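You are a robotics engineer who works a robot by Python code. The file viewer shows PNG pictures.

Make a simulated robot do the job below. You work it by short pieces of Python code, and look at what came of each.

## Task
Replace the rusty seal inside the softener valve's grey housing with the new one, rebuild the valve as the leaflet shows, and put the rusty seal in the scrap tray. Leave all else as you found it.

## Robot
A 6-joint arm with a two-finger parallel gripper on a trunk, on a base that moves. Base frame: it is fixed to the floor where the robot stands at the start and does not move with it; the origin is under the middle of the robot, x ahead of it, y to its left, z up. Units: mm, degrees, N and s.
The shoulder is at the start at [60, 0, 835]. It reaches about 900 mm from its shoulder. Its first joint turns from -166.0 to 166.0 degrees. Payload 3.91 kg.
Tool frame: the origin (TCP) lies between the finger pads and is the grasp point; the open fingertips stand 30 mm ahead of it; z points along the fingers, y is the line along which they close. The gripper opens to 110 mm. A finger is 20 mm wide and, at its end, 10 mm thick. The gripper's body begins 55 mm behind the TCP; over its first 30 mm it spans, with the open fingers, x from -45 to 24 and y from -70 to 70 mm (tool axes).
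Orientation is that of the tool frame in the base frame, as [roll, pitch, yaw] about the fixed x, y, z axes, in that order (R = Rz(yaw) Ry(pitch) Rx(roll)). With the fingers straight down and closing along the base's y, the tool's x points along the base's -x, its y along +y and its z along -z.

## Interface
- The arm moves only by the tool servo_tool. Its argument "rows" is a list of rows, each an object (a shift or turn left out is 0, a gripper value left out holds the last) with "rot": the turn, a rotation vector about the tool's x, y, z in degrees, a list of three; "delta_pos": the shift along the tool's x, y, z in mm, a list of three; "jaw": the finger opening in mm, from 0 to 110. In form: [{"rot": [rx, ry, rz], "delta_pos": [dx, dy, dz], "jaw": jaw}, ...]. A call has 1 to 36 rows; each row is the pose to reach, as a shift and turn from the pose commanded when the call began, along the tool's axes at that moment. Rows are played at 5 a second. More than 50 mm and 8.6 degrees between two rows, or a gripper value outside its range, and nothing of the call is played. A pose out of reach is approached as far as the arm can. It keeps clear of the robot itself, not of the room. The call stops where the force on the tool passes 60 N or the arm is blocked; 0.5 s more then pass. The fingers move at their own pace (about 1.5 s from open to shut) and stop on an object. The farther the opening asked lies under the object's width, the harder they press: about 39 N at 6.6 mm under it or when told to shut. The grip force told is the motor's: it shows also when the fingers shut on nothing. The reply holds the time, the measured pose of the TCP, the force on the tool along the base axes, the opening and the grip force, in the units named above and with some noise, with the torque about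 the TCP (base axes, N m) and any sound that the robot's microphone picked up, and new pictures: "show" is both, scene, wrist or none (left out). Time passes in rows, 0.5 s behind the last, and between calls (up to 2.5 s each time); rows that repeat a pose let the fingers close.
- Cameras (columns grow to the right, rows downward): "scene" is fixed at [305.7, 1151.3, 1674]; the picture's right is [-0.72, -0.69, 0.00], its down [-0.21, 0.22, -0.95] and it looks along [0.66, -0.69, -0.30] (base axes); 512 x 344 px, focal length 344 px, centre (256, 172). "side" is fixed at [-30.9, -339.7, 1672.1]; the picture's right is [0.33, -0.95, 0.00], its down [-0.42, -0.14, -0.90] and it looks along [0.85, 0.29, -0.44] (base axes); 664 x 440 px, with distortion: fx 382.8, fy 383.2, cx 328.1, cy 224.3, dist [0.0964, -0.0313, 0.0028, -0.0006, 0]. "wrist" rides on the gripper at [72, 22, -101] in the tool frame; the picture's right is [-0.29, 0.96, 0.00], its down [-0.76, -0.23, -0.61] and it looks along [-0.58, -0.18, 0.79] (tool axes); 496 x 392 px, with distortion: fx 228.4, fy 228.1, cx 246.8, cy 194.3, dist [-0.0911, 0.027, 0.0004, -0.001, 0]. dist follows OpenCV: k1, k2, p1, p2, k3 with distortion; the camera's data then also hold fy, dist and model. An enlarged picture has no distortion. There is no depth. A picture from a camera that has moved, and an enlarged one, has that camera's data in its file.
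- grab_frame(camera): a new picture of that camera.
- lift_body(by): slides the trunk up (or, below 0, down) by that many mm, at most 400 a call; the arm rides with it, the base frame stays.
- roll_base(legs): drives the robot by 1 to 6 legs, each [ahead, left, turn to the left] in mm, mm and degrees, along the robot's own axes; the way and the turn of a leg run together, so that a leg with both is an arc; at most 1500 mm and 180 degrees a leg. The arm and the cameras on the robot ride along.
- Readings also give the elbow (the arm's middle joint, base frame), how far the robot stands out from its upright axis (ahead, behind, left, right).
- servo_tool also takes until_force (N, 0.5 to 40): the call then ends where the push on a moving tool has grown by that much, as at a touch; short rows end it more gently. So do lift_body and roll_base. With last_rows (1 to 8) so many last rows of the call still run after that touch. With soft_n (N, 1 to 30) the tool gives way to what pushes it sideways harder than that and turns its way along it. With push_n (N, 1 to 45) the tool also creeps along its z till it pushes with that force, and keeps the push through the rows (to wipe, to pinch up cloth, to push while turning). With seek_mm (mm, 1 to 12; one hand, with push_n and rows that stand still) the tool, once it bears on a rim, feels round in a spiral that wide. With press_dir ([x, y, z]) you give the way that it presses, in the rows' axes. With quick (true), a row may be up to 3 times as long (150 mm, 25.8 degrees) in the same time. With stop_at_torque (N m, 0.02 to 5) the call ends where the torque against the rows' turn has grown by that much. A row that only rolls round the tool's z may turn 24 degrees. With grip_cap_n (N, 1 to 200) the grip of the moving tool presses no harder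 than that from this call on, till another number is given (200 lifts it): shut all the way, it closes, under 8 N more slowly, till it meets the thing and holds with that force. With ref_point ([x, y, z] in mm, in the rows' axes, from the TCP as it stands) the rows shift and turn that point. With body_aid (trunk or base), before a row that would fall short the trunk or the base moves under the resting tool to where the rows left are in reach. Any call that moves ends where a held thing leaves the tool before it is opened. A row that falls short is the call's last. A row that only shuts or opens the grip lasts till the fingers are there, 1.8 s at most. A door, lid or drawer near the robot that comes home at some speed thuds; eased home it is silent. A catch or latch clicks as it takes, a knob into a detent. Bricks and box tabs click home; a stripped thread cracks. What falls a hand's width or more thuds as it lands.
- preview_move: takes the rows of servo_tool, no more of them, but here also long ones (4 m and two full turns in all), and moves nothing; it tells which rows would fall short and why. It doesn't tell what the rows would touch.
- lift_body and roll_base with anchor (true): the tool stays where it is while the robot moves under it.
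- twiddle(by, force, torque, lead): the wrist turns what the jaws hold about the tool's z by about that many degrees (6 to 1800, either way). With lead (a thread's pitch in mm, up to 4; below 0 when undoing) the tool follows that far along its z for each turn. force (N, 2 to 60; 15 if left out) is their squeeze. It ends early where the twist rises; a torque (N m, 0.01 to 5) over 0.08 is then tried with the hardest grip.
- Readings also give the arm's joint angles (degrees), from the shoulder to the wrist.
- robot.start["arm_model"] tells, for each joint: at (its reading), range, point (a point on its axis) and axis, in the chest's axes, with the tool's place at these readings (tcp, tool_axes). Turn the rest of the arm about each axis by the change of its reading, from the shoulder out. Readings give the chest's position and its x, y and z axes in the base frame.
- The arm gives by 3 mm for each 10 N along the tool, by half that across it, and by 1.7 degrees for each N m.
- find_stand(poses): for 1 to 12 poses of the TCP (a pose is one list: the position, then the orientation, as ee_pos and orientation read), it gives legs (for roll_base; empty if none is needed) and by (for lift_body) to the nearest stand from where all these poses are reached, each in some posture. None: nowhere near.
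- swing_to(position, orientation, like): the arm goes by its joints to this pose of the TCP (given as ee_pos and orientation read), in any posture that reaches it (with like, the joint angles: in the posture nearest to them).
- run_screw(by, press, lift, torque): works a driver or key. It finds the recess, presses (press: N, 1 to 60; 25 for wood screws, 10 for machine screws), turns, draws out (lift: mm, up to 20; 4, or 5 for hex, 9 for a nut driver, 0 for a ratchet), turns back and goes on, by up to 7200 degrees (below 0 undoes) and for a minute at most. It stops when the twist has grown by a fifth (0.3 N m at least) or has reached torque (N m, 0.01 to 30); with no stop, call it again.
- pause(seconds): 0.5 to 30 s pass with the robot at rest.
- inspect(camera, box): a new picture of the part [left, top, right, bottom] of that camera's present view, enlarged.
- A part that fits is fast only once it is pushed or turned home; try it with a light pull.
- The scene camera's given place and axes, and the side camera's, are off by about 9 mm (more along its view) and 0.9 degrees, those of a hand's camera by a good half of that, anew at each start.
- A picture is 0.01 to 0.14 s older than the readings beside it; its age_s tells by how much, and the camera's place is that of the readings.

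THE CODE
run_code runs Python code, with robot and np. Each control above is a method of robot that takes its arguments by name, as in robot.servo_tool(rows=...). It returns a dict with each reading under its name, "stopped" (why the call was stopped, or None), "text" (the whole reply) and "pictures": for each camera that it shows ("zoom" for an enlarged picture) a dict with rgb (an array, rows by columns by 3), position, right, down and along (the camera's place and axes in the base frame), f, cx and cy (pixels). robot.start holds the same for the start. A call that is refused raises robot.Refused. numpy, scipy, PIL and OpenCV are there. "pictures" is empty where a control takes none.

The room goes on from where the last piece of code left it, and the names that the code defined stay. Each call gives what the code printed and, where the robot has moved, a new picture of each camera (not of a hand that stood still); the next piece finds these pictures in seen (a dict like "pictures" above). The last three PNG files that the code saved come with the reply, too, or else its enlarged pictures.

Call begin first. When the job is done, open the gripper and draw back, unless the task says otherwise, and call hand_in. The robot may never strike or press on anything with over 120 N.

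Request:
begin()

```text
The code runs in /workdir/runs/start0.
time: 0.0
ee_pos: [422.0, 206.7, 1096.6]
orientation: [-180.0, 0.1, -180.0]
wrist_force: [0.1, -0.1, 0.0]
wrist_torque: [0.01, 0.01, 0.02]
opening: 110.0
grip_force: 0.0
joint angles: [-29.6, 20.4, 0.0, 44.3, 0.0, 115.2, 29.6]
elbow: [146.8, 48.2, 1185.6]
trunk travel left (down, up): [-275.0, 315.0]
robot x, y, heading: [2.6, 2.1, 0.1]
stands out: [476.0, 296.0, 296.0, 296.0]
chest position: [0.4, 0.4, 835.8]
chest axes: [[1.0, 0.0, -0.0005], [0.0, 1.0, -0.0009], [0.0005, 0.0009, 1.0]]
at 0 s; pictures: scene, wrist, side
```

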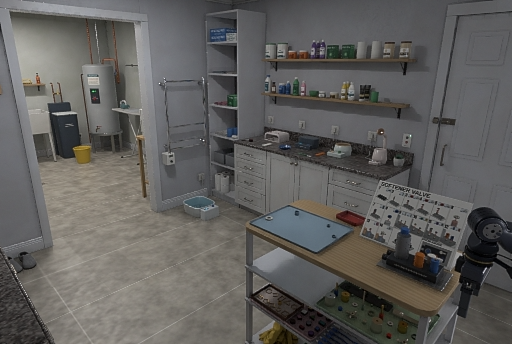

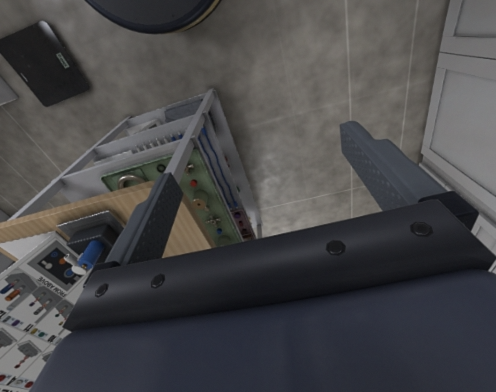

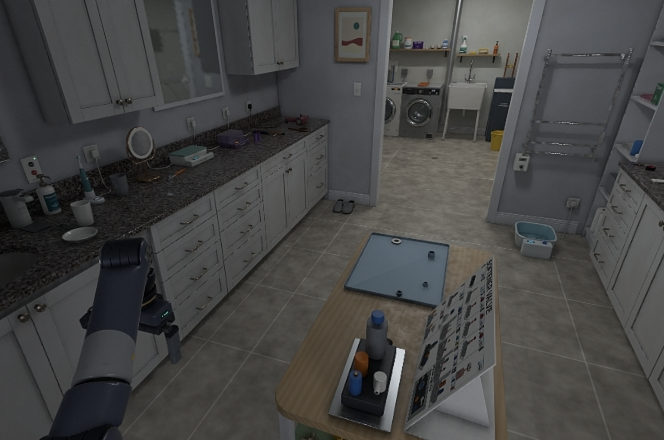

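```python
from PIL import Image
import cv2
print(robot.start.keys())
print(robot.start['arm_model'])
a=robot.inspect(camera='scene', box=[355,172,480,272])
b=robot.inspect(camera='scene', box=[370,215,460,295])
c=robot.inspect(camera='side', box=[320,300,430,435])
for n,r in zip('abc',(a,b,c)):
    p=r['pictures']['zoom']; print(p['rgb'].shape, p['f'],p['cx'],p['cy'])
    Image.fromarray(p['rgb']).save(n+'.png')
```

```text
dict_keys(['stopped', 'text', 'time', 'ee_pos', 'orientation', 'wrist_force', 'wrist_torque', 'opening', 'grip_force', 'joint angles', 'elbow', 'trunk travel left (down, up)', 'robot x, y, heading', 'stands out', 'chest position', 'chest axes', 'pictures', 'arm_model'])
{'at': [-29.56, 20.42, 0.0, 44.29, 0.0, 115.16, 29.56], 'range': [[-164.0, 164.0], [-84.0, 118.0], [0.0, 0.0], [2.0, 152.0], [-164.0, 164.0], [-115.0, 115.0], [-172.0, 172.0]], 'point': [[59.7, -0.6, -165.4], [59.6, -0.7, 0.2], [92.7, 18.0, 102.6], [145.5, 47.8, 351.9], [241.2, 102.0, 370.8], [420.8, 203.8, 468.6], [421.0, 204.0, 398.6]], 'axis': [[0.0005, 0.0009, -1.0], [-0.4933, 0.8698, 0.0005], [0.0, 0.0, 0.0], [-0.4933, 0.8698, 0.0005], [0.7863, 0.4457, 0.428], [-0.4933, 0.8699, 0.0005], [0.0024, 0.0019, -1.0]], 'slides': [False, False, False, False, False, False, False], 'tcp': [421.3, 204.2, 263.6], 'tool_axes': [[-1.0, 0.0, -0.0024], [0.0, 1.0, 0.0019], [0.0024, 0.0019, -1.0]]}
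(344, 512, 3) 1181.8 -299.6 0.0
(344, 512, 3) 1477.2 -427.7 -184.9
(441, 664, 3) 1299.9 174.4 -253.9
at 0 s; pictures: a.png, b.png, c.png
```

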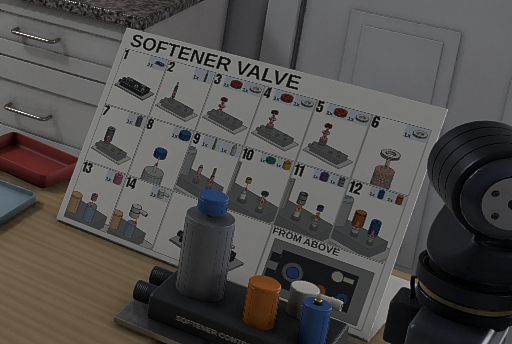

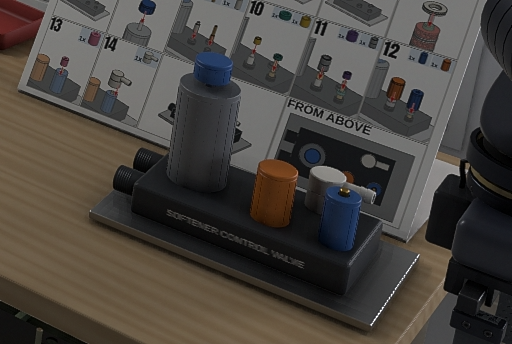

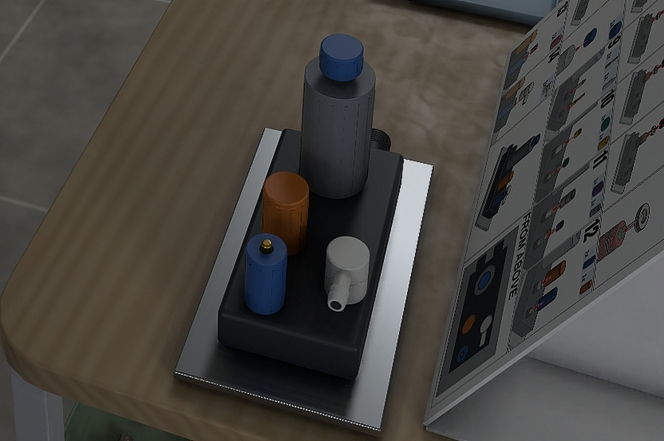

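```python
def zoom(cam, box, name, scale=1):
    r=robot.inspect(camera=cam, box=box); p=r['pictures']['zoom']
    im=Image.fromarray(p['rgb'])
    if scale!=1: im=im.resize((int(im.width*scale),int(im.height*scale)),Image.LANCZOS)
    im.save(name+'.png'); return p
pa=zoom('scene',[368,178,432,221],'a',2)
pb=zoom('scene',[412,190,476,233],'b',2)
pc=zoom('side',[340,225,460,310],'c',1.5)
for k,v in robot.start['pictures'].items():
    print(k,{a:b for a,b in v.items() if a!='rgb'})
```

```text
scene {'position': array([ 305.7, 1151.3, 1674. ]), 'right': array([-0.7209, -0.6931,  0.    ]), 'down': array([-0.208 ,  0.2164, -0.9539]), 'along': array([ 0.6611, -0.6876, -0.3001]), 'f': 343.5, 'cx': 256.0, 'cy': 172.0, 'age_s': 0.025}
wrist {'position': array([ 350.8,  228.2, 1198.3]), 'right': array([0.2893, 0.9573, 0.0011]), 'down': array([ 0.7584, -0.2299,  0.61  ]), 'along': array([ 0.5841, -0.1756, -0.7925]), 'f': 228.4, 'cx': 246.8, 'cy': 194.3, 'fy': 228.1, 'dist': array([-0.0911,  0.027 ,  0.0004, -0.001 ,  0.    ]), 'model': 'radial', 'age_s': 0.034}
side {'position': array([ -30.9, -339.7, 1672.1]), 'right': array([ 0.326 , -0.9454,  0.    ]), 'down': array([-0.4192, -0.1445, -0.8963]), 'along': array([ 0.8474,  0.2922, -0.4434]), 'f': 382.8, 'cx': 328.1, 'cy': 224.3, 'fy': 383.2, 'dist': array([ 0.0964, -0.0313,  0.0028, -0.0006,  0.    ]), 'model': 'radial', 'age_s': 0.023}
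at 0 s; pictures: a.png, b.png, c.png
```

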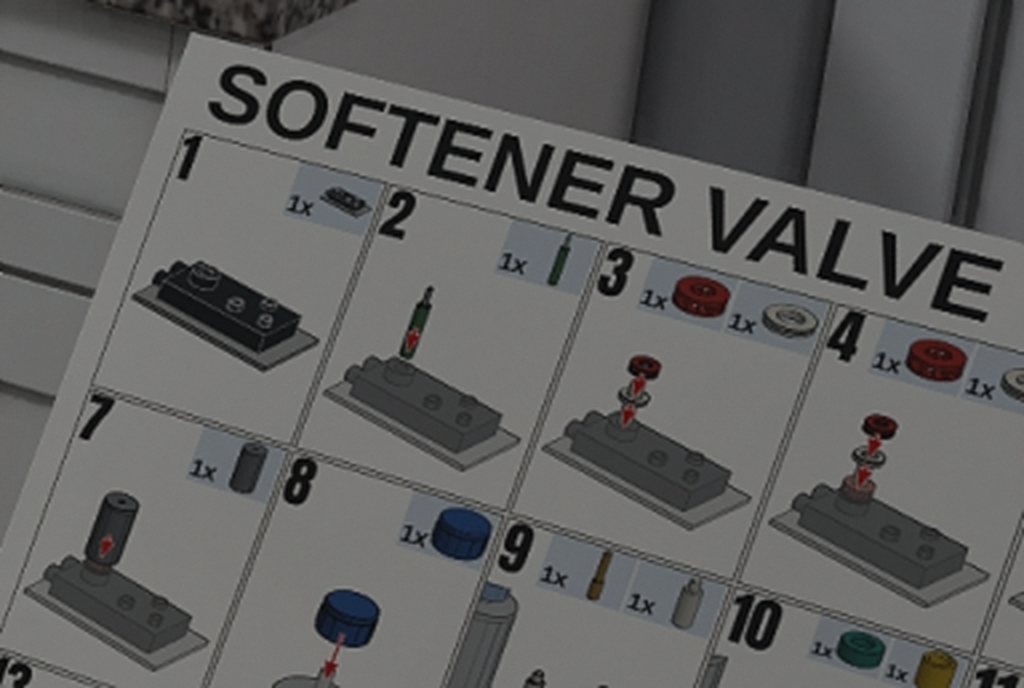

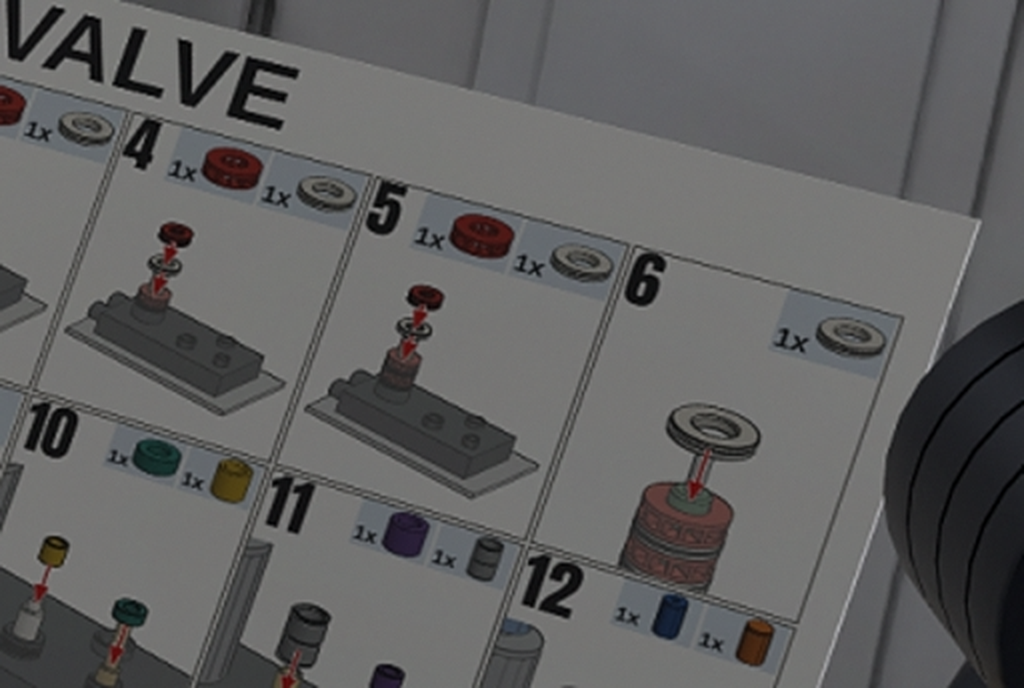

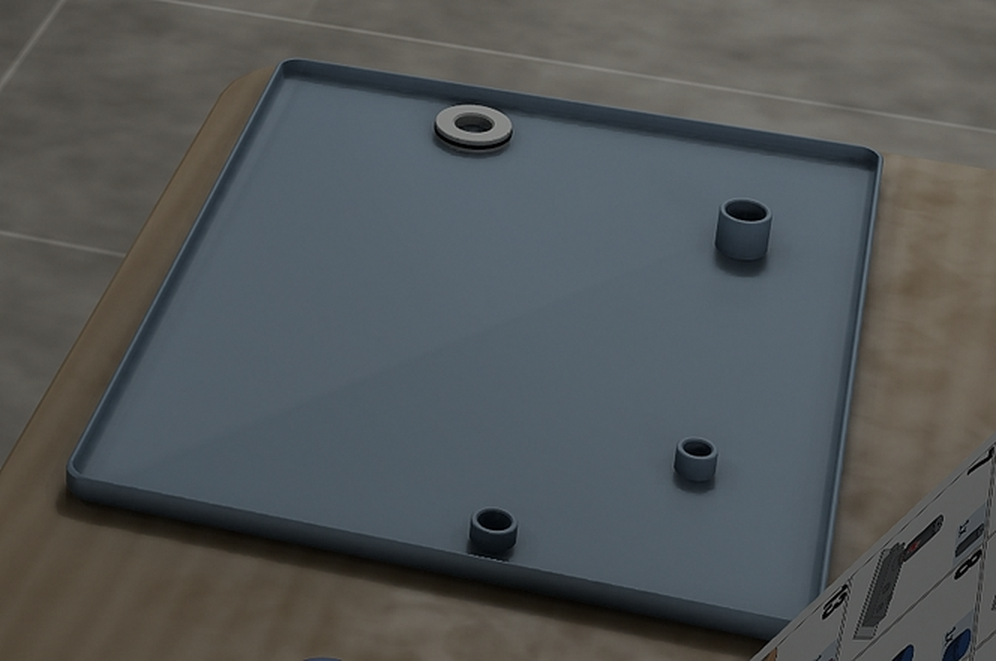

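```python
pa=zoom('scene',[355,200,419,243],'a',2)
pb=zoom('scene',[400,210,464,253],'b',2)
pc=zoom('scene',[240,190,380,270],'c',2)
```

```text
at 0 s; pictures: a.png, b.png, c.png
```

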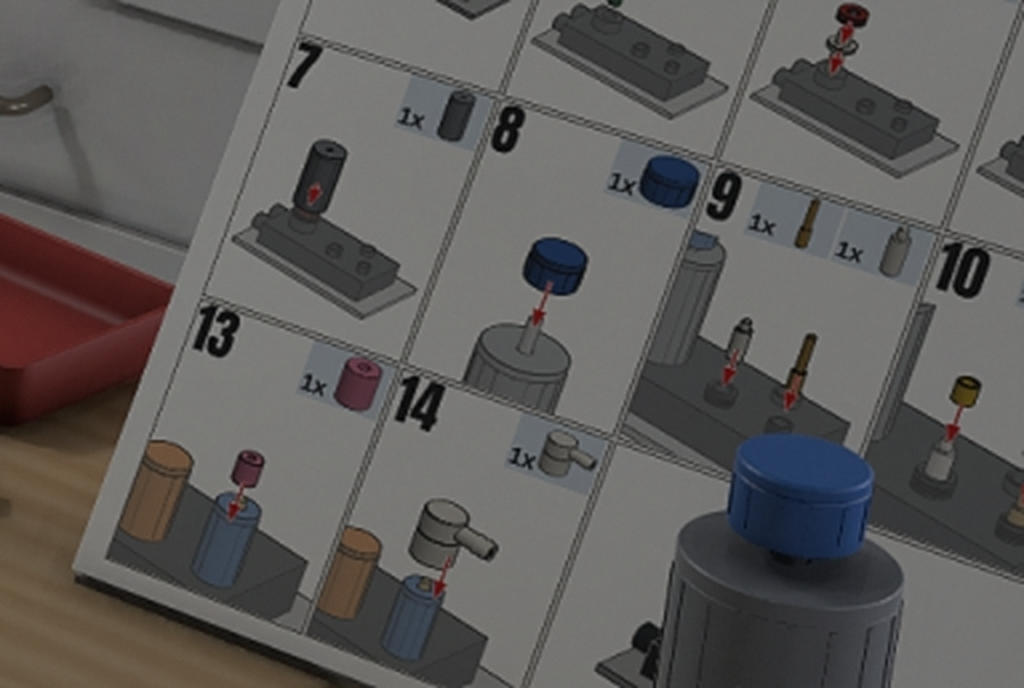

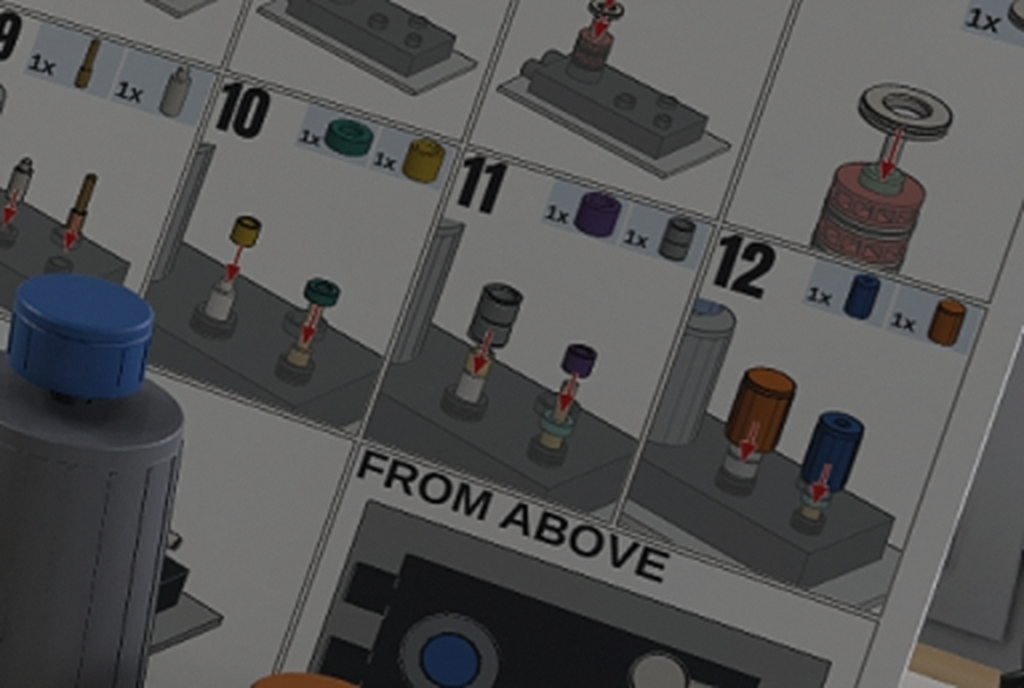

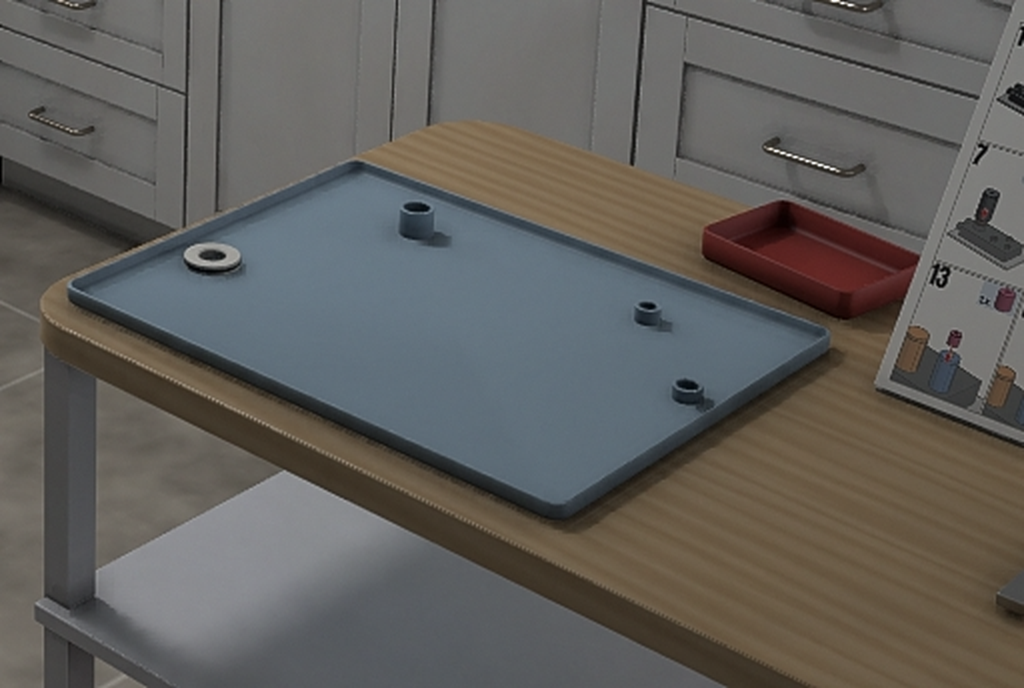

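```python
from scipy.spatial.transform import Rotation as Rot
def ray(p,u,v):
    f=p['f']; fy=p.get('fy',f)
    if 'dist' in p and p.get('dist') is not None:
        K=np.array([[f,0,p['cx']],[0,fy,p['cy']],[0,0,1.]])
        x,y=cv2.undistortPointsIter(np.array([[[u,v]]],float),K,np.array(p['dist'],float),None,None,(3,100,1e-10))[0,0]
    else:
        x=(u-p['cx'])/f; y=(v-p['cy'])/fy
    d=np.array(p['along'])+x*np.array(p['right'])+y*np.array(p['down'])
    return np.array(p['position'],float), d/np.linalg.norm(d)
def tri(*rs):
    A=np.zeros((3,3));b=np.zeros(3)
    for o,d in rs:
        M=np.eye(3)-np.outer(d,d);A+=M;b+=M@o
    X=np.linalg.solve(A,b)
    return X,[round(float(np.linalg.norm(np.cross(X-o,d))),1) for o,d in rs]
def onz(p,u,v,z):
    o,d=ray(p,u,v); return o+d*(z-o[2])/d[2]
def proj(p,X):
    X=np.atleast_2d(np.array(X,float))-p['position']
    c=np.stack([X@p['right'],X@p['down'],X@p['along']],1)
    x=c[:,0]/c[:,2];y=c[:,1]/c[:,2]
    if p.get('dist') is not None:
        k1,k2,p1,p2,k3=p['dist'];r2=x*x+y*y;g=1+k1*r2+k2*r2**2+k3*r2**3
        x,y=x*g+2*p1*x*y+p2*(r2+2*x*x), y*g+p1*(r2+2*y*y)+2*p2*x*y
    return np.stack([p['cx']+p['f']*x,p['cy']+p.get('fy',p['f'])*y],1)
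np.set_printoptions(precision=2,suppress=True)
S=robot.start['pictures']['scene'];D=robot.start['pictures']['side']
sv=b['pictures']['zoom'];dv=c['pictures']['zoom']
print('cap top',tri(ray(sv,213,61),ray(dv,342,46)))
print('orange top',tri(ray(sv,277,168),ray(dv,286,186)))
print('brass',tri(ray(sv,344,186),ray(dv,267,243)))
print('plate c1',tri(ray(sv,370,325),ray(dv,175,373)))
print('plate c2',tri(ray(sv,419,255),ray(dv,381,428)))
print('plate c3',tri(ray(sv,90,212),ray(dv,265,128)))
dt=zoom('side',[340,225,460,310],'c',1.5); st=pc
for n,s_,d_ in [('seal',(213,255),(474,123)),('sock1',(417,206),(745,210)),('sock2',(647,306),(696,446)),('sock3',(687,385),(494,519)),
   ('t1',(67,285),(285,60)),('t2',(360,160),(882,152)),('t4',(562,510),(68,472))]:
    print(n,tri(ray(st,s_[0]/2,s_[1]/2),ray(dt,d_[0]/1.5,d_[1]/1.5)))
```

```text
cap top (array([ 754.07, -203.19, 1023.99]), [3.3, 3.3])
orange top (array([ 676.74, -182.35,  947.68]), [2.9, 2.9])
brass (array([ 618.46, -184.09,  951.23]), [1.6, 1.6])
plate c1 (array([ 567.49, -132.82,  856.73]), [2.1, 2.1])
plate c2 (array([ 569.74, -280.12,  857.42]), [4.2, 4.2])
plate c3 (array([ 824.39, -128.4 ,  859.69]), [2.4, 2.4])
seal (array([1450.3 , -142.99,  867.49]), [0.8, 0.8])
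sock1 (array([1376.18, -296.01,  881.58]), [1.0, 1.0])
sock2 (array([1168.63, -294.94,  868.92]), [2.2, 2.2])
sock3 (array([1086.41, -215.62,  865.98]), [1.9, 1.9])
t1 (array([1488.69,  -26.52,  869.37]), [0.2, 0.2])
t2 (array([1483.07, -359.82,  870.09]), [1.8, 1.8])
t4 (array([1057.65,  -24.71,  865.18]), [3.1, 3.1])
at 0 s; pictures: c.png
```

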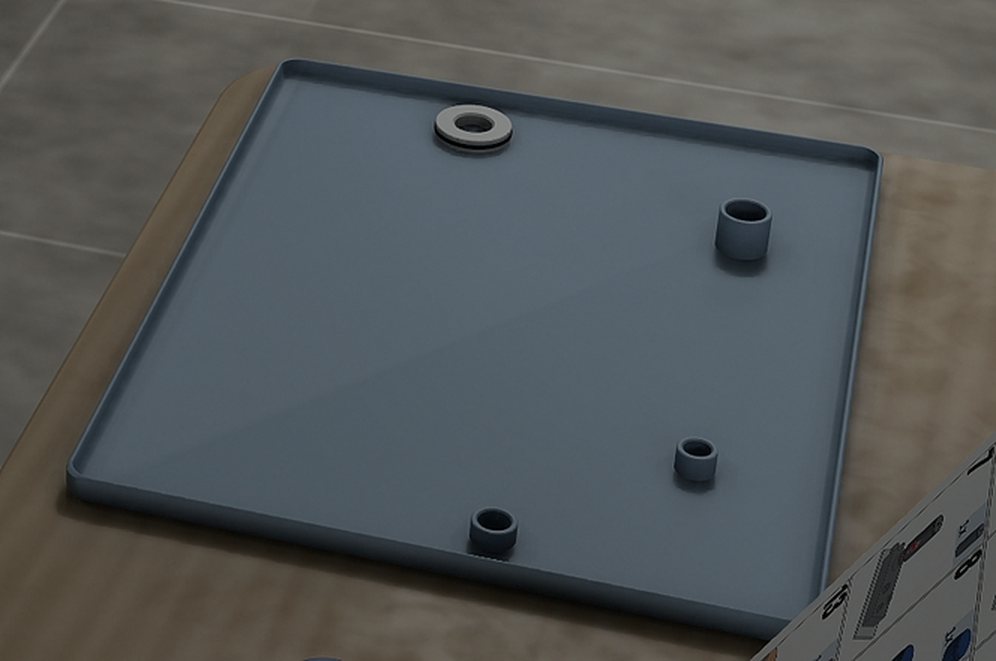

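```python
for n,uv,z in [('cab floor',(180,345),0),('cab floor',(250,275),0),('cab floor',(328,200),0),('counter',(150,230),900),('counter',(329,121),900),('counter',(0,315),900),
  ('cart edge',(277,395),855),('cart edge',(362,233),855),('cart far',(495,250),855),('cart far',(507,430),855),('slipper',(343,210),0)]:
    print(n,onz(D,*uv,z))
for n,uv,z in [('counter',(55,343),900),('counter',(0,250),900),('cart',(246,228),855),('cart',(425,316),855),('cart',(305,199),855)]:
    print(n,onz(S,*uv,z))
for uv in [(703,230),(785,200),(848,295)]:
    print('scrap',onz(st,uv[0]/2,uv[1]/2,880))
print('leaflet', tri(ray(S,379,180),ray(D,493,258)),tri(ray(S,472,204),ray(D,495,365)),tri(ray(S,360,236),ray(D,432,315)),onz(D,405,431,855))
Image.fromarray(S['rgb']).resize((1280,860),Image.LANCZOS).save('a.png')
Image.fromarray(D['rgb']).resize((1328,880),Image.LANCZOS).save('b.png')
```

```text
cab floor [1354.37 1068.14   -0.  ]
cab floor [2133.57 1045.58    0.  ]
cab floor [3749.3   964.96    0.  ]
counter [1142.19  882.14  900.  ]
counter [3625.3   911.39  900.  ]
counter [556.88 894.84 900.  ]
cart edge [578.79   5.92 855.  ]
cart edge [1496.39   22.    855.  ]
cart far [1531.17 -539.41  855.  ]
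cart far [ 671.95 -526.7   855.  ]
slipper [3541.08  724.04   -0.  ]
counter [1283.87  977.21  900.  ]
counter [2030.04  968.68  900.  ]
cart [1470.85   14.97  855.  ]
cart [562.2   53.96 855.  ]
cart [1488.99 -528.85  855.  ]
scrap [1193.66 -411.63  880.  ]
scrap [1177.43 -504.65  880.  ]
scrap [1059.86 -386.2   880.  ]
leaflet (array([ 998.61, -470.79, 1110.27]), [2.2, 2.2]) (array([ 582.15, -457.18, 1109.2 ]), [2.8, 2.8]) (array([1008.89, -332.43,  852.77]), [6.9, 6.9]) [ 588.82 -311.02  855.  ]
at 0 s; pictures: a.png, b.png
```

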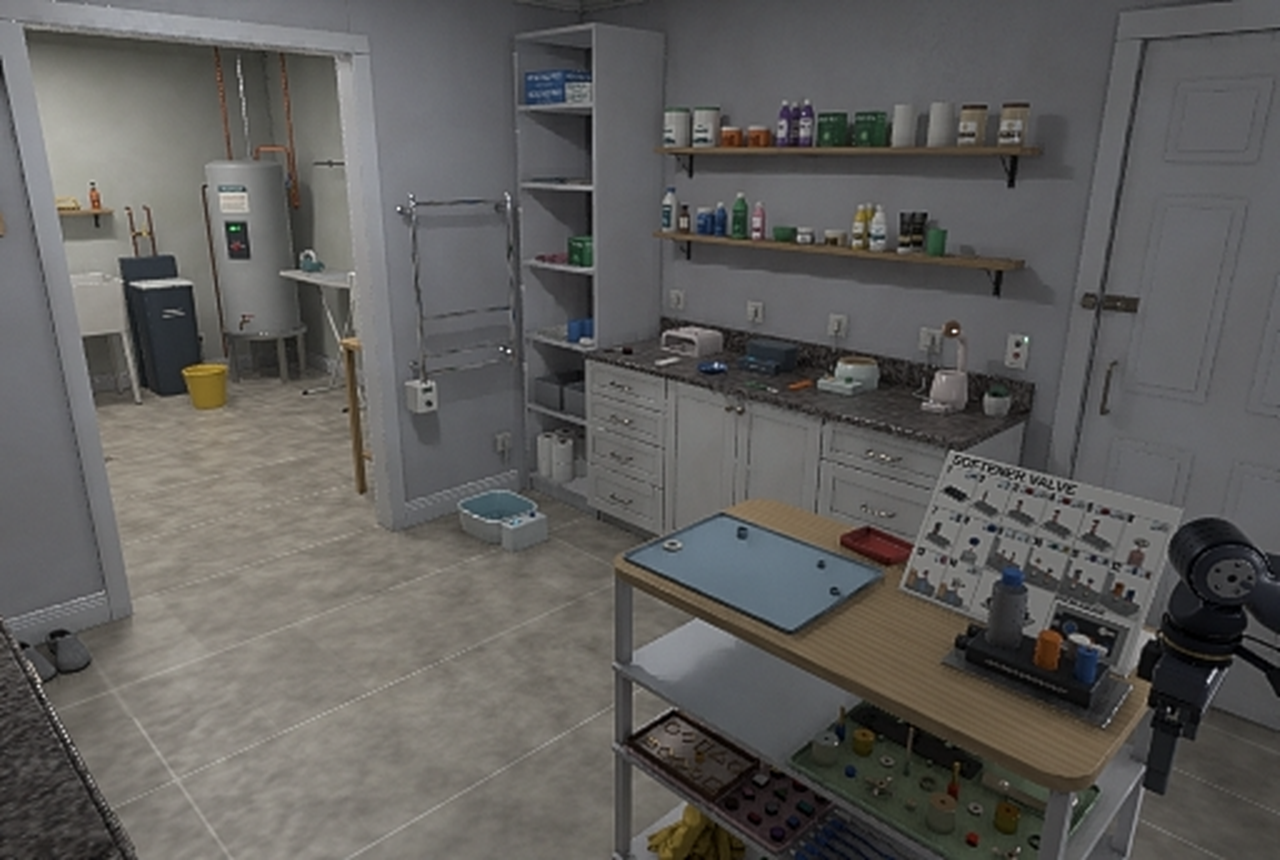

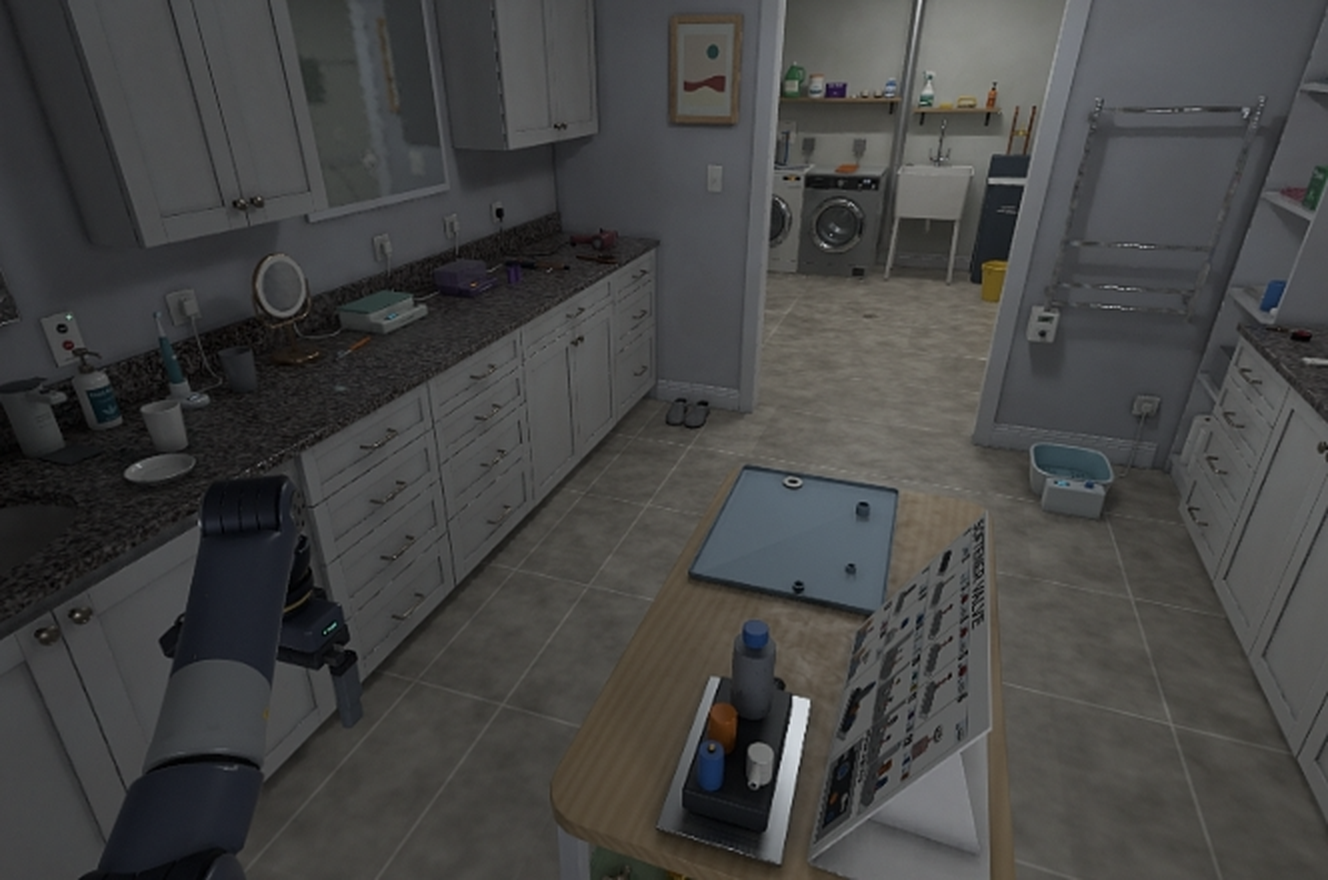

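```python
r=robot.lift_body(by=260); print(r['text'])
r=robot.roll_base(legs=[[120,450,0],[900,0,0],[0,0,-90]]); print(r['text'])
```

```text
time: 3.5
ee_pos: [421.5, 206.2, 1357.0]
orientation: [-180.0, 0.1, -180.0]
wrist_force: [-0.1, 0.0, 0.2]
wrist_torque: [-0.04, -0.03, -0.01]
opening: 110.0
grip_force: 0.0
joint angles: [-29.6, 20.4, 0.0, 44.5, 0.0, 115.0, 29.6]
elbow: [147.6, 48.1, 1445.5]
trunk travel left (down, up): [-535.0, 55.0]
robot x, y, heading: [2.6, 2.1, 0.1]
stands out: [476.0, 296.0, 296.0, 296.0]
chest position: [-0.0, 1.0, 1095.1]
chest axes: [[1.0, 0.0, -0.0004], [0.0, 1.0, -0.0008], [0.0004, 0.0008, 1.0]]
time: 10.4
ee_pos: [511.2, 537.2, 1357.4]
orientation: [180.0, 0.1, 179.7]
wrist_force: [0.1, 0.0, -0.3]
wrist_torque: [0.02, 0.03, -0.02]
opening: 110.0
grip_force: 0.1
joint angles: [-29.6, 20.4, 0.0, 44.4, 0.0, 115.1, 29.6]
elbow: [233.4, 381.9, 1445.1]
trunk travel left (down, up): [-536.0, 54.0]
robot x, y, heading: [87.9, 327.7, -0.4]
stands out: [476.0, 296.0, 296.0, 296.0]
chest position: [88.0, 333.6, 1095.4]
chest axes: [[1.0, -0.0048, -0.0005], [0.0048, 1.0, -0.0009], [0.0005, 0.0009, 1.0]]
stops so far: 1
stopped in leg 1: the robot was blocked (the scanner: something stands in the base's way); the commanded pose is now the measured one
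at 10 s; pictures: scene, wrist, side
```

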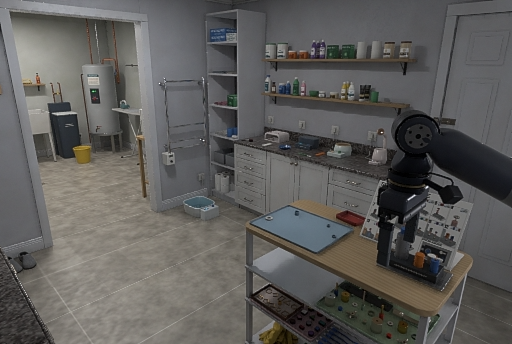

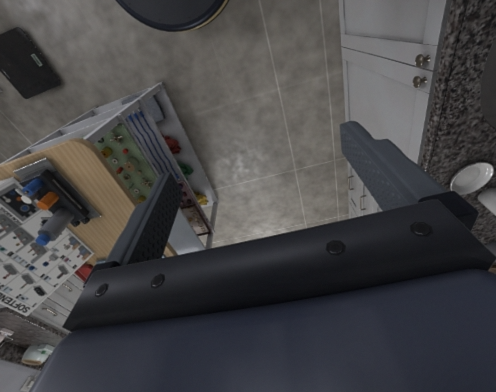

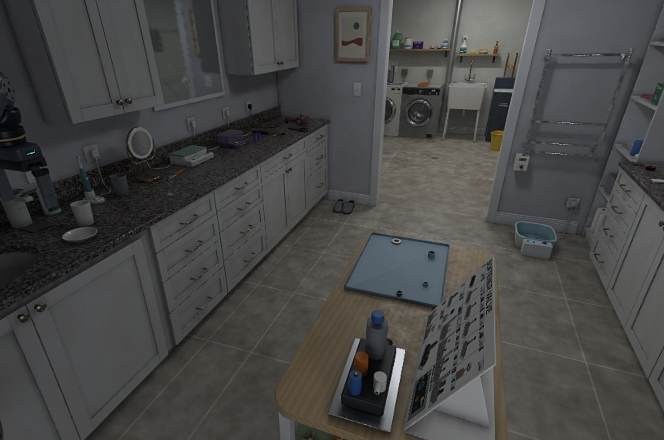

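```python
last=r
def Rm(rd): return Rot.from_euler('xyz',rd['orientation'],degrees=True)
def show(p,name,scale=2):
    im=Image.fromarray(p['rgb']); im.resize((int(im.width*scale),int(im.height*scale)),Image.LANCZOS).save(name+'.png')
rows=[{'rot':[0,0,-20*i]} for i in range(1,8)]
print(robot.preview_move(rows=rows)['text'])
r=robot.servo_tool(rows=rows,show='wrist'); print(r['text'])
show(r['pictures']['wrist'],'a')
```

```text
every row is in reach
time: 13.1
ee_pos: [509.9, 536.6, 1357.2]
orientation: [-179.9, -0.1, -40.2]
wrist_force: [-0.8, -0.2, -0.5]
wrist_torque: [0.0, 0.03, -0.02]
opening: 110.0
grip_force: 0.0
joint angles: [-29.6, 20.3, 0.0, 44.5, 0.0, 115.2, -110.5]
elbow: [234.4, 381.1, 1446.5]
joints allow a turn about the tool's z of: [280.0, -60.0]
trunk travel left (down, up): [-536.0, 54.0]
robot x, y, heading: [87.9, 327.7, -0.4]
stands out: [484.0, 296.0, 296.0, 296.0]
chest position: [88.0, 333.6, 1095.4]
chest axes: [[1.0, -0.0048, -0.0004], [0.0048, 1.0, -0.0008], [0.0004, 0.0008, 1.0]]
stops so far: 1
at 13 s; pictures: scene, wrist, side, a.png
```

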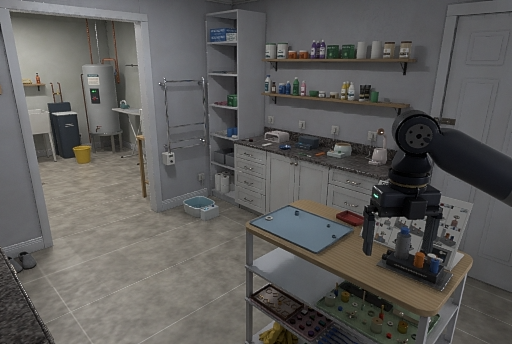

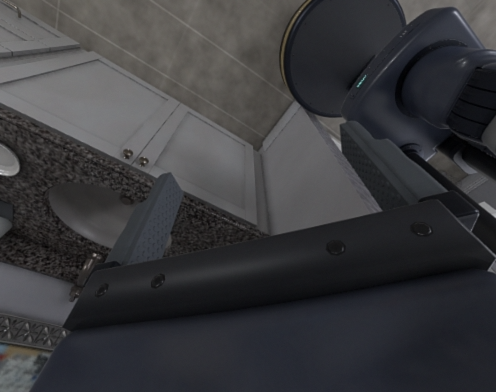

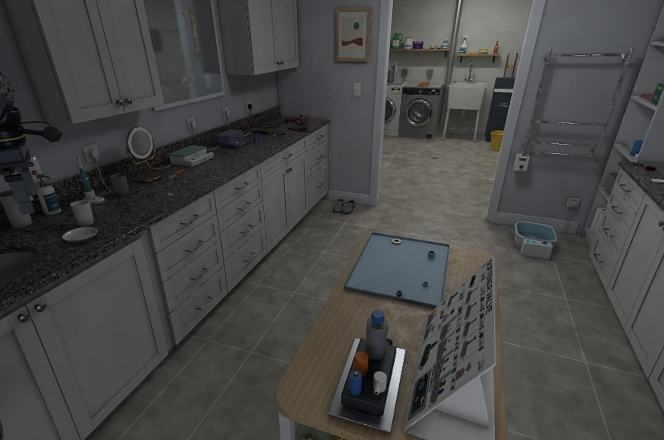

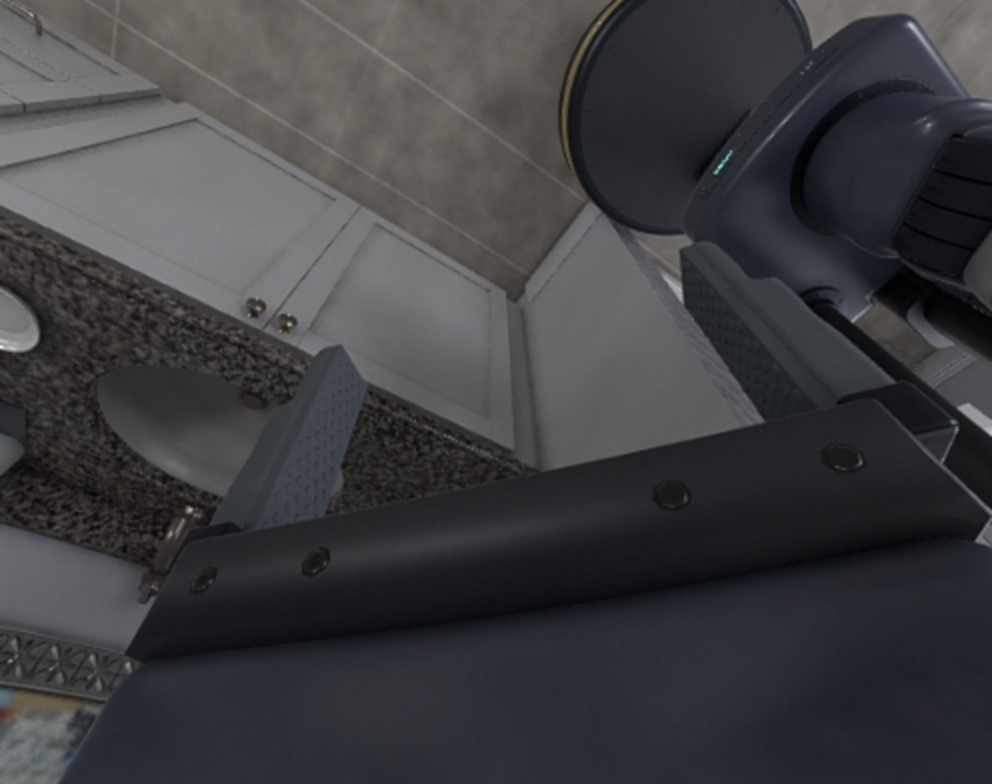

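```python
W=r['pictures']['wrist']
for uv in [(518,298),(590,202),(178,102),(560,130)]:
    print(uv,onz(W,uv[0]/2,uv[1]/2,0))
z=zoom('wrist',[240,50,400,180],'a',2)
```

```text
(518, 298) [  90.44 1026.5     0.  ]
(590, 202) [ 90.17 631.83   0.  ]
(178, 102) [1252.26 1033.55    0.  ]
(560, 130) [292.14 520.81   0.  ]
at 13 s; pictures: a.png
```

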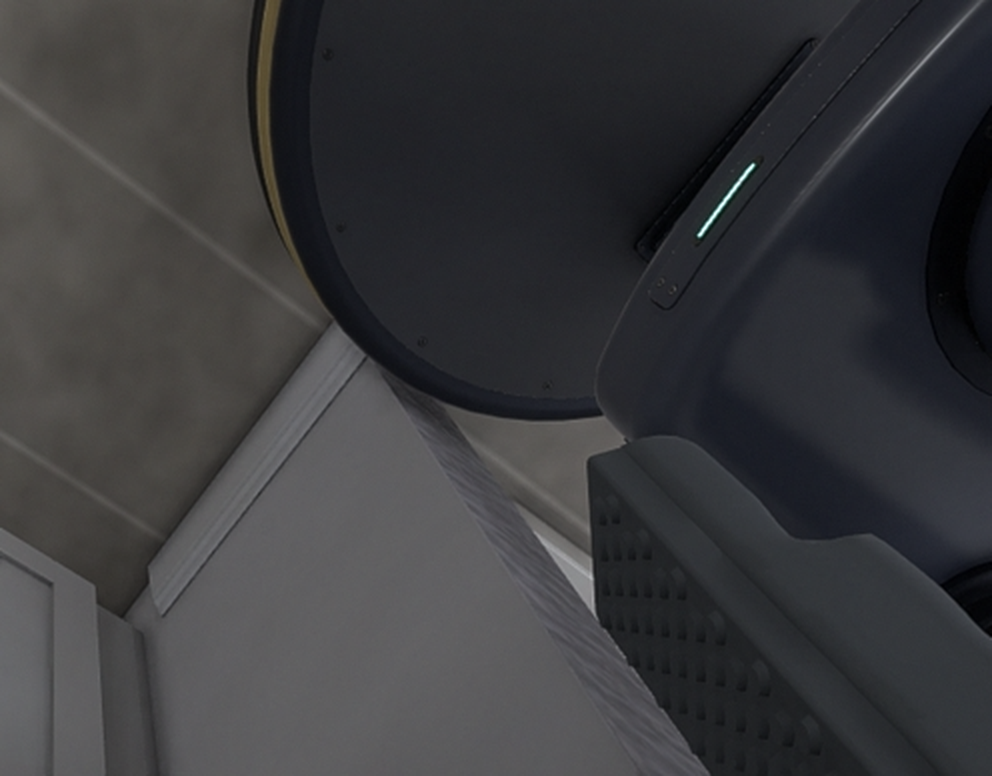

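```python
r=robot.servo_tool(rows=[{'rot':[0,0,20*i]} for i in range(1,8)])
r=robot.roll_base(legs=[[200,-10,0],[200,130,0],[540,0,0],[0,0,-90]]); print(r['text'])
```

```text
time: 24.2
ee_pos: [1226.1, 28.0, 1357.5]
orientation: [-179.9, 0.0, 90.7]
wrist_force: [0.2, 1.4, 0.7]
wrist_torque: [-0.01, -0.02, 0.02]
opening: 110.0
grip_force: 0.1
joint angles: [-29.5, 20.2, 0.0, 44.7, 0.0, 115.0, 29.4]
elbow: [1066.7, 301.5, 1446.3]
trunk travel left (down, up): [-536.0, 54.0]
robot x, y, heading: [1016.9, 447.0, -89.4]
stands out: [476.0, 296.0, 296.0, 296.0]
chest position: [1016.7, 447.6, 1095.6]
chest axes: [[0.0112, -0.9999, -0.0005], [0.9999, 0.0112, -0.0008], [0.0008, -0.0005, 1.0]]
stops so far: 1
at 24 s; pictures: scene, wrist, side
```

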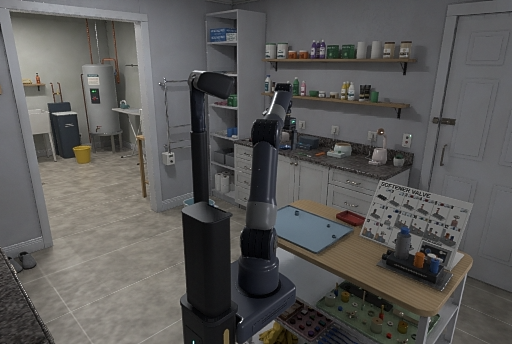

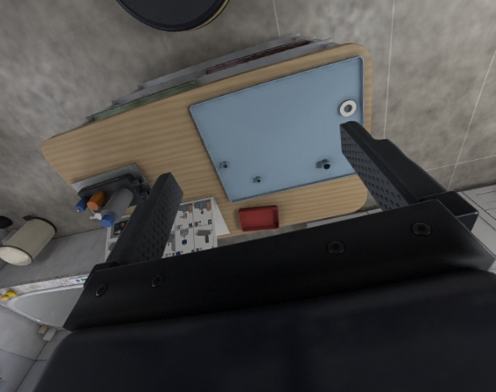

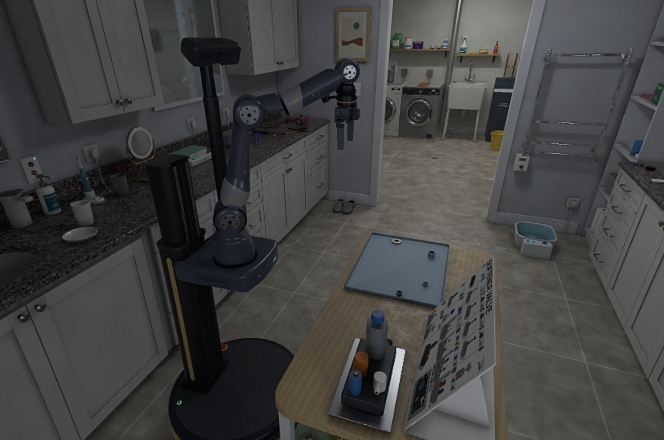

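```python
W=r['pictures'].get('wrist') or seen['wrist']
W=seen['wrist']
for n,uv,z in [('edge',(60,135),855),('edge',(200,87),855),('edge',(345,44),855),('seal',(348,107),867),('scrap',(259,217),870),('s1',(326,165),881),('s3',(223,164),867)]:
    print(n,onz(W,*uv,z))
poses=[[754,-203,1200,180,0,90],[754,-203,930,180,0,90],[1450,-143,890,180,0,90],[1120,-440,900,180,0,90]]
print(robot.find_stand(poses=poses)['text'])
print(robot.find_stand(poses=poses[:3])['text'])
```

```text
edge [659.13  16.54 855.  ]
edge [1101.14   12.43  855.  ]
edge [1455.93   11.1   855.  ]
seal [1452.04 -133.83  867.  ]
scrap [1135.74 -440.8   870.  ]
s1 [1378.08 -284.54  881.  ]
s3 [1085.56 -205.89  867.  ]
legs: None
by: None
legs: [[75.0, 0.0, 0.0]]
by: 0.0
at 24 s; pictures: scene, wrist, side
```

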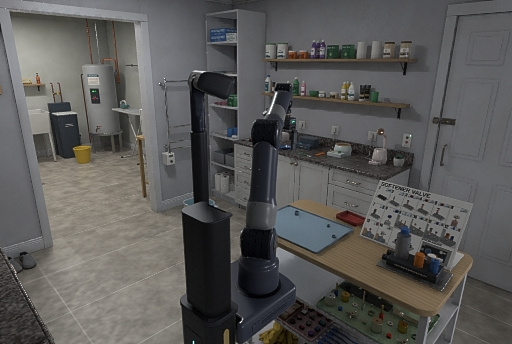

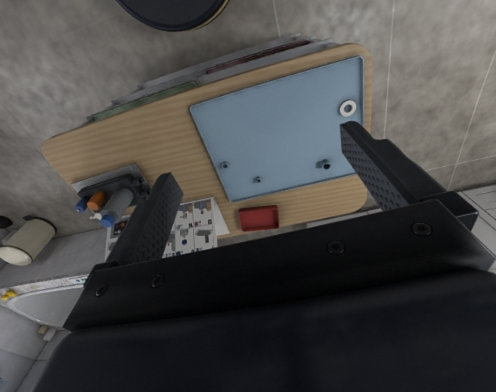

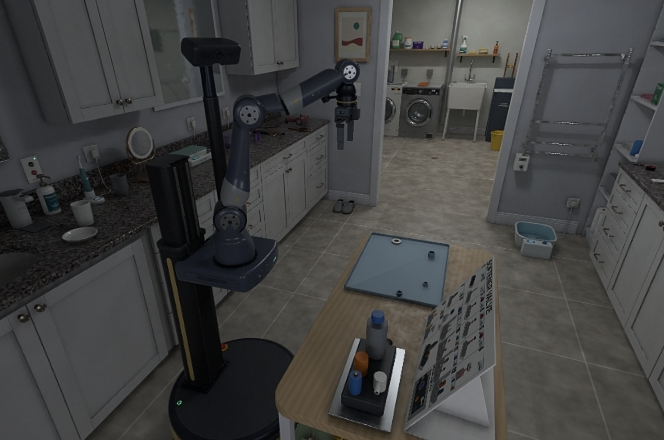

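```python
r=robot.roll_base(legs=[[100,0,0]]); print(r['text'])
last=r
```

```text
time: 25.7
ee_pos: [1225.3, -73.2, 1356.7]
orientation: [-179.8, 0.0, 90.6]
wrist_force: [0.3, 0.9, -0.6]
wrist_torque: [0.02, 0.02, 0.02]
opening: 110.0
grip_force: 0.1
joint angles: [-29.5, 20.2, 0.0, 44.7, -0.1, 115.0, 29.4]
elbow: [1063.7, 205.0, 1449.7]
trunk travel left (down, up): [-536.0, 54.0]
robot x, y, heading: [1019.2, 348.0, -89.8]
stands out: [476.0, 296.0, 296.0, 296.0]
chest position: [1018.8, 347.2, 1095.7]
chest axes: [[0.0093, -1.0, -0.0006], [1.0, 0.0093, -0.0009], [0.0009, -0.0006, 1.0]]
stops so far: 1
at 26 s; pictures: scene, wrist, side
```

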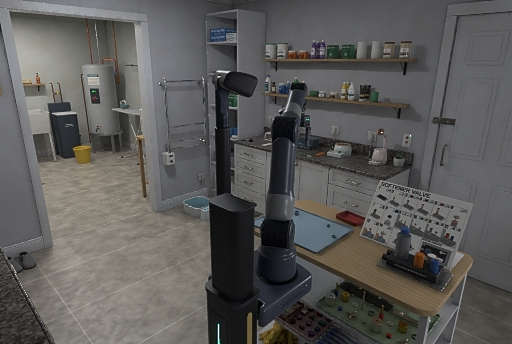

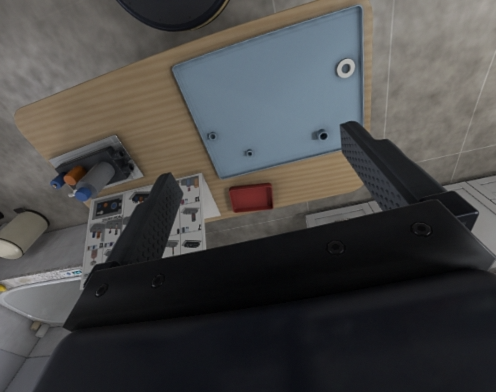

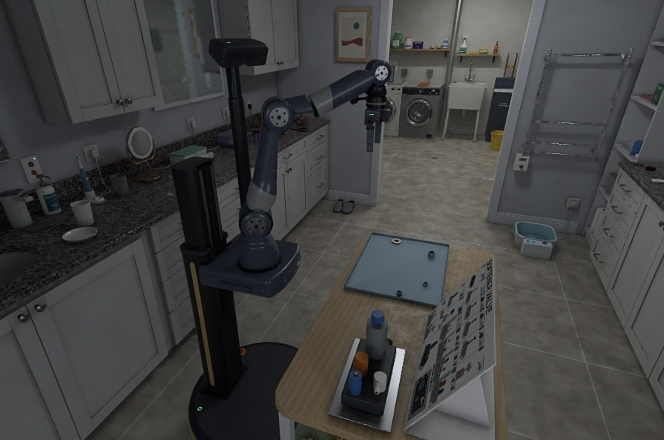

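```python
def Rdown(yaw=90,tilt=0,side=0):
    # tilt>0: fingers lean away along tool -x
    return Rot.from_euler('xyz',[180,0,yaw],degrees=True)*Rot.from_euler('y',-tilt,degrees=True)*Rot.from_euler('x',side,degrees=True)
def meas(n=1):
    global last
    ps=[];Rs=[]
    for i in range(n):
        last=robot.pause(seconds=0.5); ps.append(last['ee_pos']); Rs.append(Rm(last).as_quat())
    return np.mean(ps,0),Rot.from_quat(Rs).mean()
def mkrows(p0,R0,p1,R1,step=30,astep=7,jaw=None,hold=0):
    d=R0.inv().apply(np.array(p1,float)-p0); rv=(R0.inv()*R1).as_rotvec(degrees=True)
    n=max(1,int(np.ceil(max(np.linalg.norm(d)/step,np.linalg.norm(rv)/astep))))
    rows=[{'rot':[float(x) for x in rv*i/n],'delta_pos':[float(x) for x in d*i/n]} for i in range(1,n+1)]
    rows+= [dict(rows[-1]) for i in range(hold)]
    if jaw is not None:
        for q in rows:q['jaw']=float(jaw)
    return rows
def brief(r):
    extra=[l for l in r['text'].split('\n') if not l.startswith(('time','ee_pos','orient','wrist_','opening','grip_force','joint ang','elbow','trunk trav','robot x','stands','chest','stops so','joints allow'))]
    print('pos',r['ee_pos'],'ori',r['orientation'],'F',r['wrist_force'],'T',r['wrist_torque'],'open',r['opening'],'grip',r['grip_force'],'|',extra)
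def goto(p,R=None,step=30,astep=7,jaw=None,quiet=False,**kw):
    global last
    p0=np.array(last['ee_pos'],float);R0=Rm(last)
    if R is None:R=R0
    rows=mkrows(p0,R0,p,R,step,astep,jaw)
    assert len(rows)<=36,len(rows)
    last=robot.servo_tool(rows=rows,**kw)
    if not quiet or last['stopped']:brief(last)
    return last
def prev(p,R):
    p0=np.array(last['ee_pos'],float);R0=Rm(last)
    print(robot.preview_move(rows=mkrows(p0,R0,p,R))['text'])
ps=[]
for i in range(5):
    last=robot.pause(seconds=0.5); print(last['ee_pos'],last['orientation'],last['wrist_force'])
prev([800,-100,1150],Rdown(90))
r=goto([800,-100,1150],Rdown(90),show='wrist')
```

```text
[1225.3, -73.0, 1356.8] [-179.8, 0.1, 90.6] [0.2, 0.3, 0.7]
[1225.3, -72.9, 1356.8] [-179.8, 0.1, 90.6] [-1.3, -1.2, -1.0]
[1225.3, -72.9, 1356.8] [-179.8, 0.1, 90.6] [0.1, 0.5, -1.5]
[1225.3, -72.9, 1356.8] [-179.8, 0.1, 90.6] [-0.5, -0.1, -0.8]
[1225.3, -72.9, 1356.8] [-179.8, 0.1, 90.6] [-0.3, 0.1, 0.1]
every row is in reach
pos [800.9, -98.9, 1149.8] ori [179.9, 0.1, 90.2] F [0.2, -0.6, -0.1] T [0.0, 0.0, 0.04] open 110.0 grip 0.0 | []
at 33 s; pictures: scene, wrist, side
```

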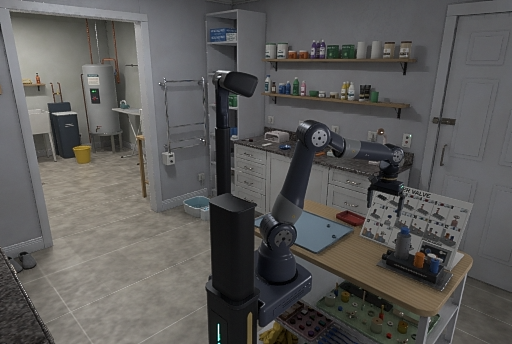

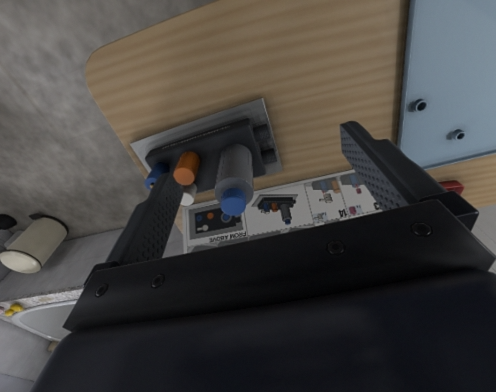

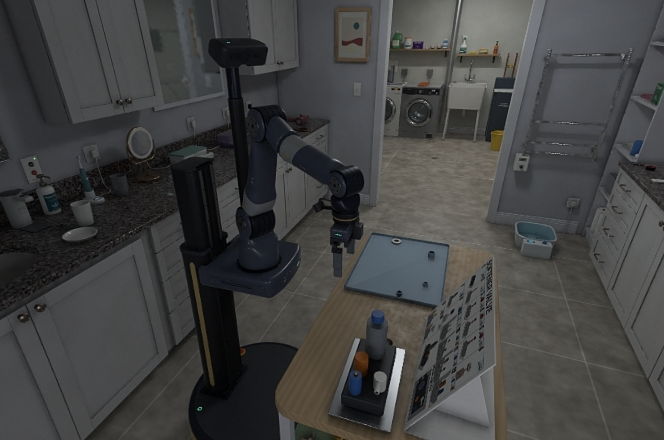

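```python
prev([800,-200,1160],Rdown(105,25))
r=goto([800,-200,1160],Rdown(105,25),show='wrist')
last=robot.pause(seconds=0.5)
z=zoom('wrist',[100,30,400,260],'a',2)
```

```text
every row is in reach
pos [802.1, -201.7, 1161.1] ori [179.7, 24.8, 104.5] F [-0.2, 0.5, 0.3] T [0.03, 0.03, -0.01] open 110.0 grip 0.0 | []
at 35 s; pictures: scene, wrist, side, a.png
```

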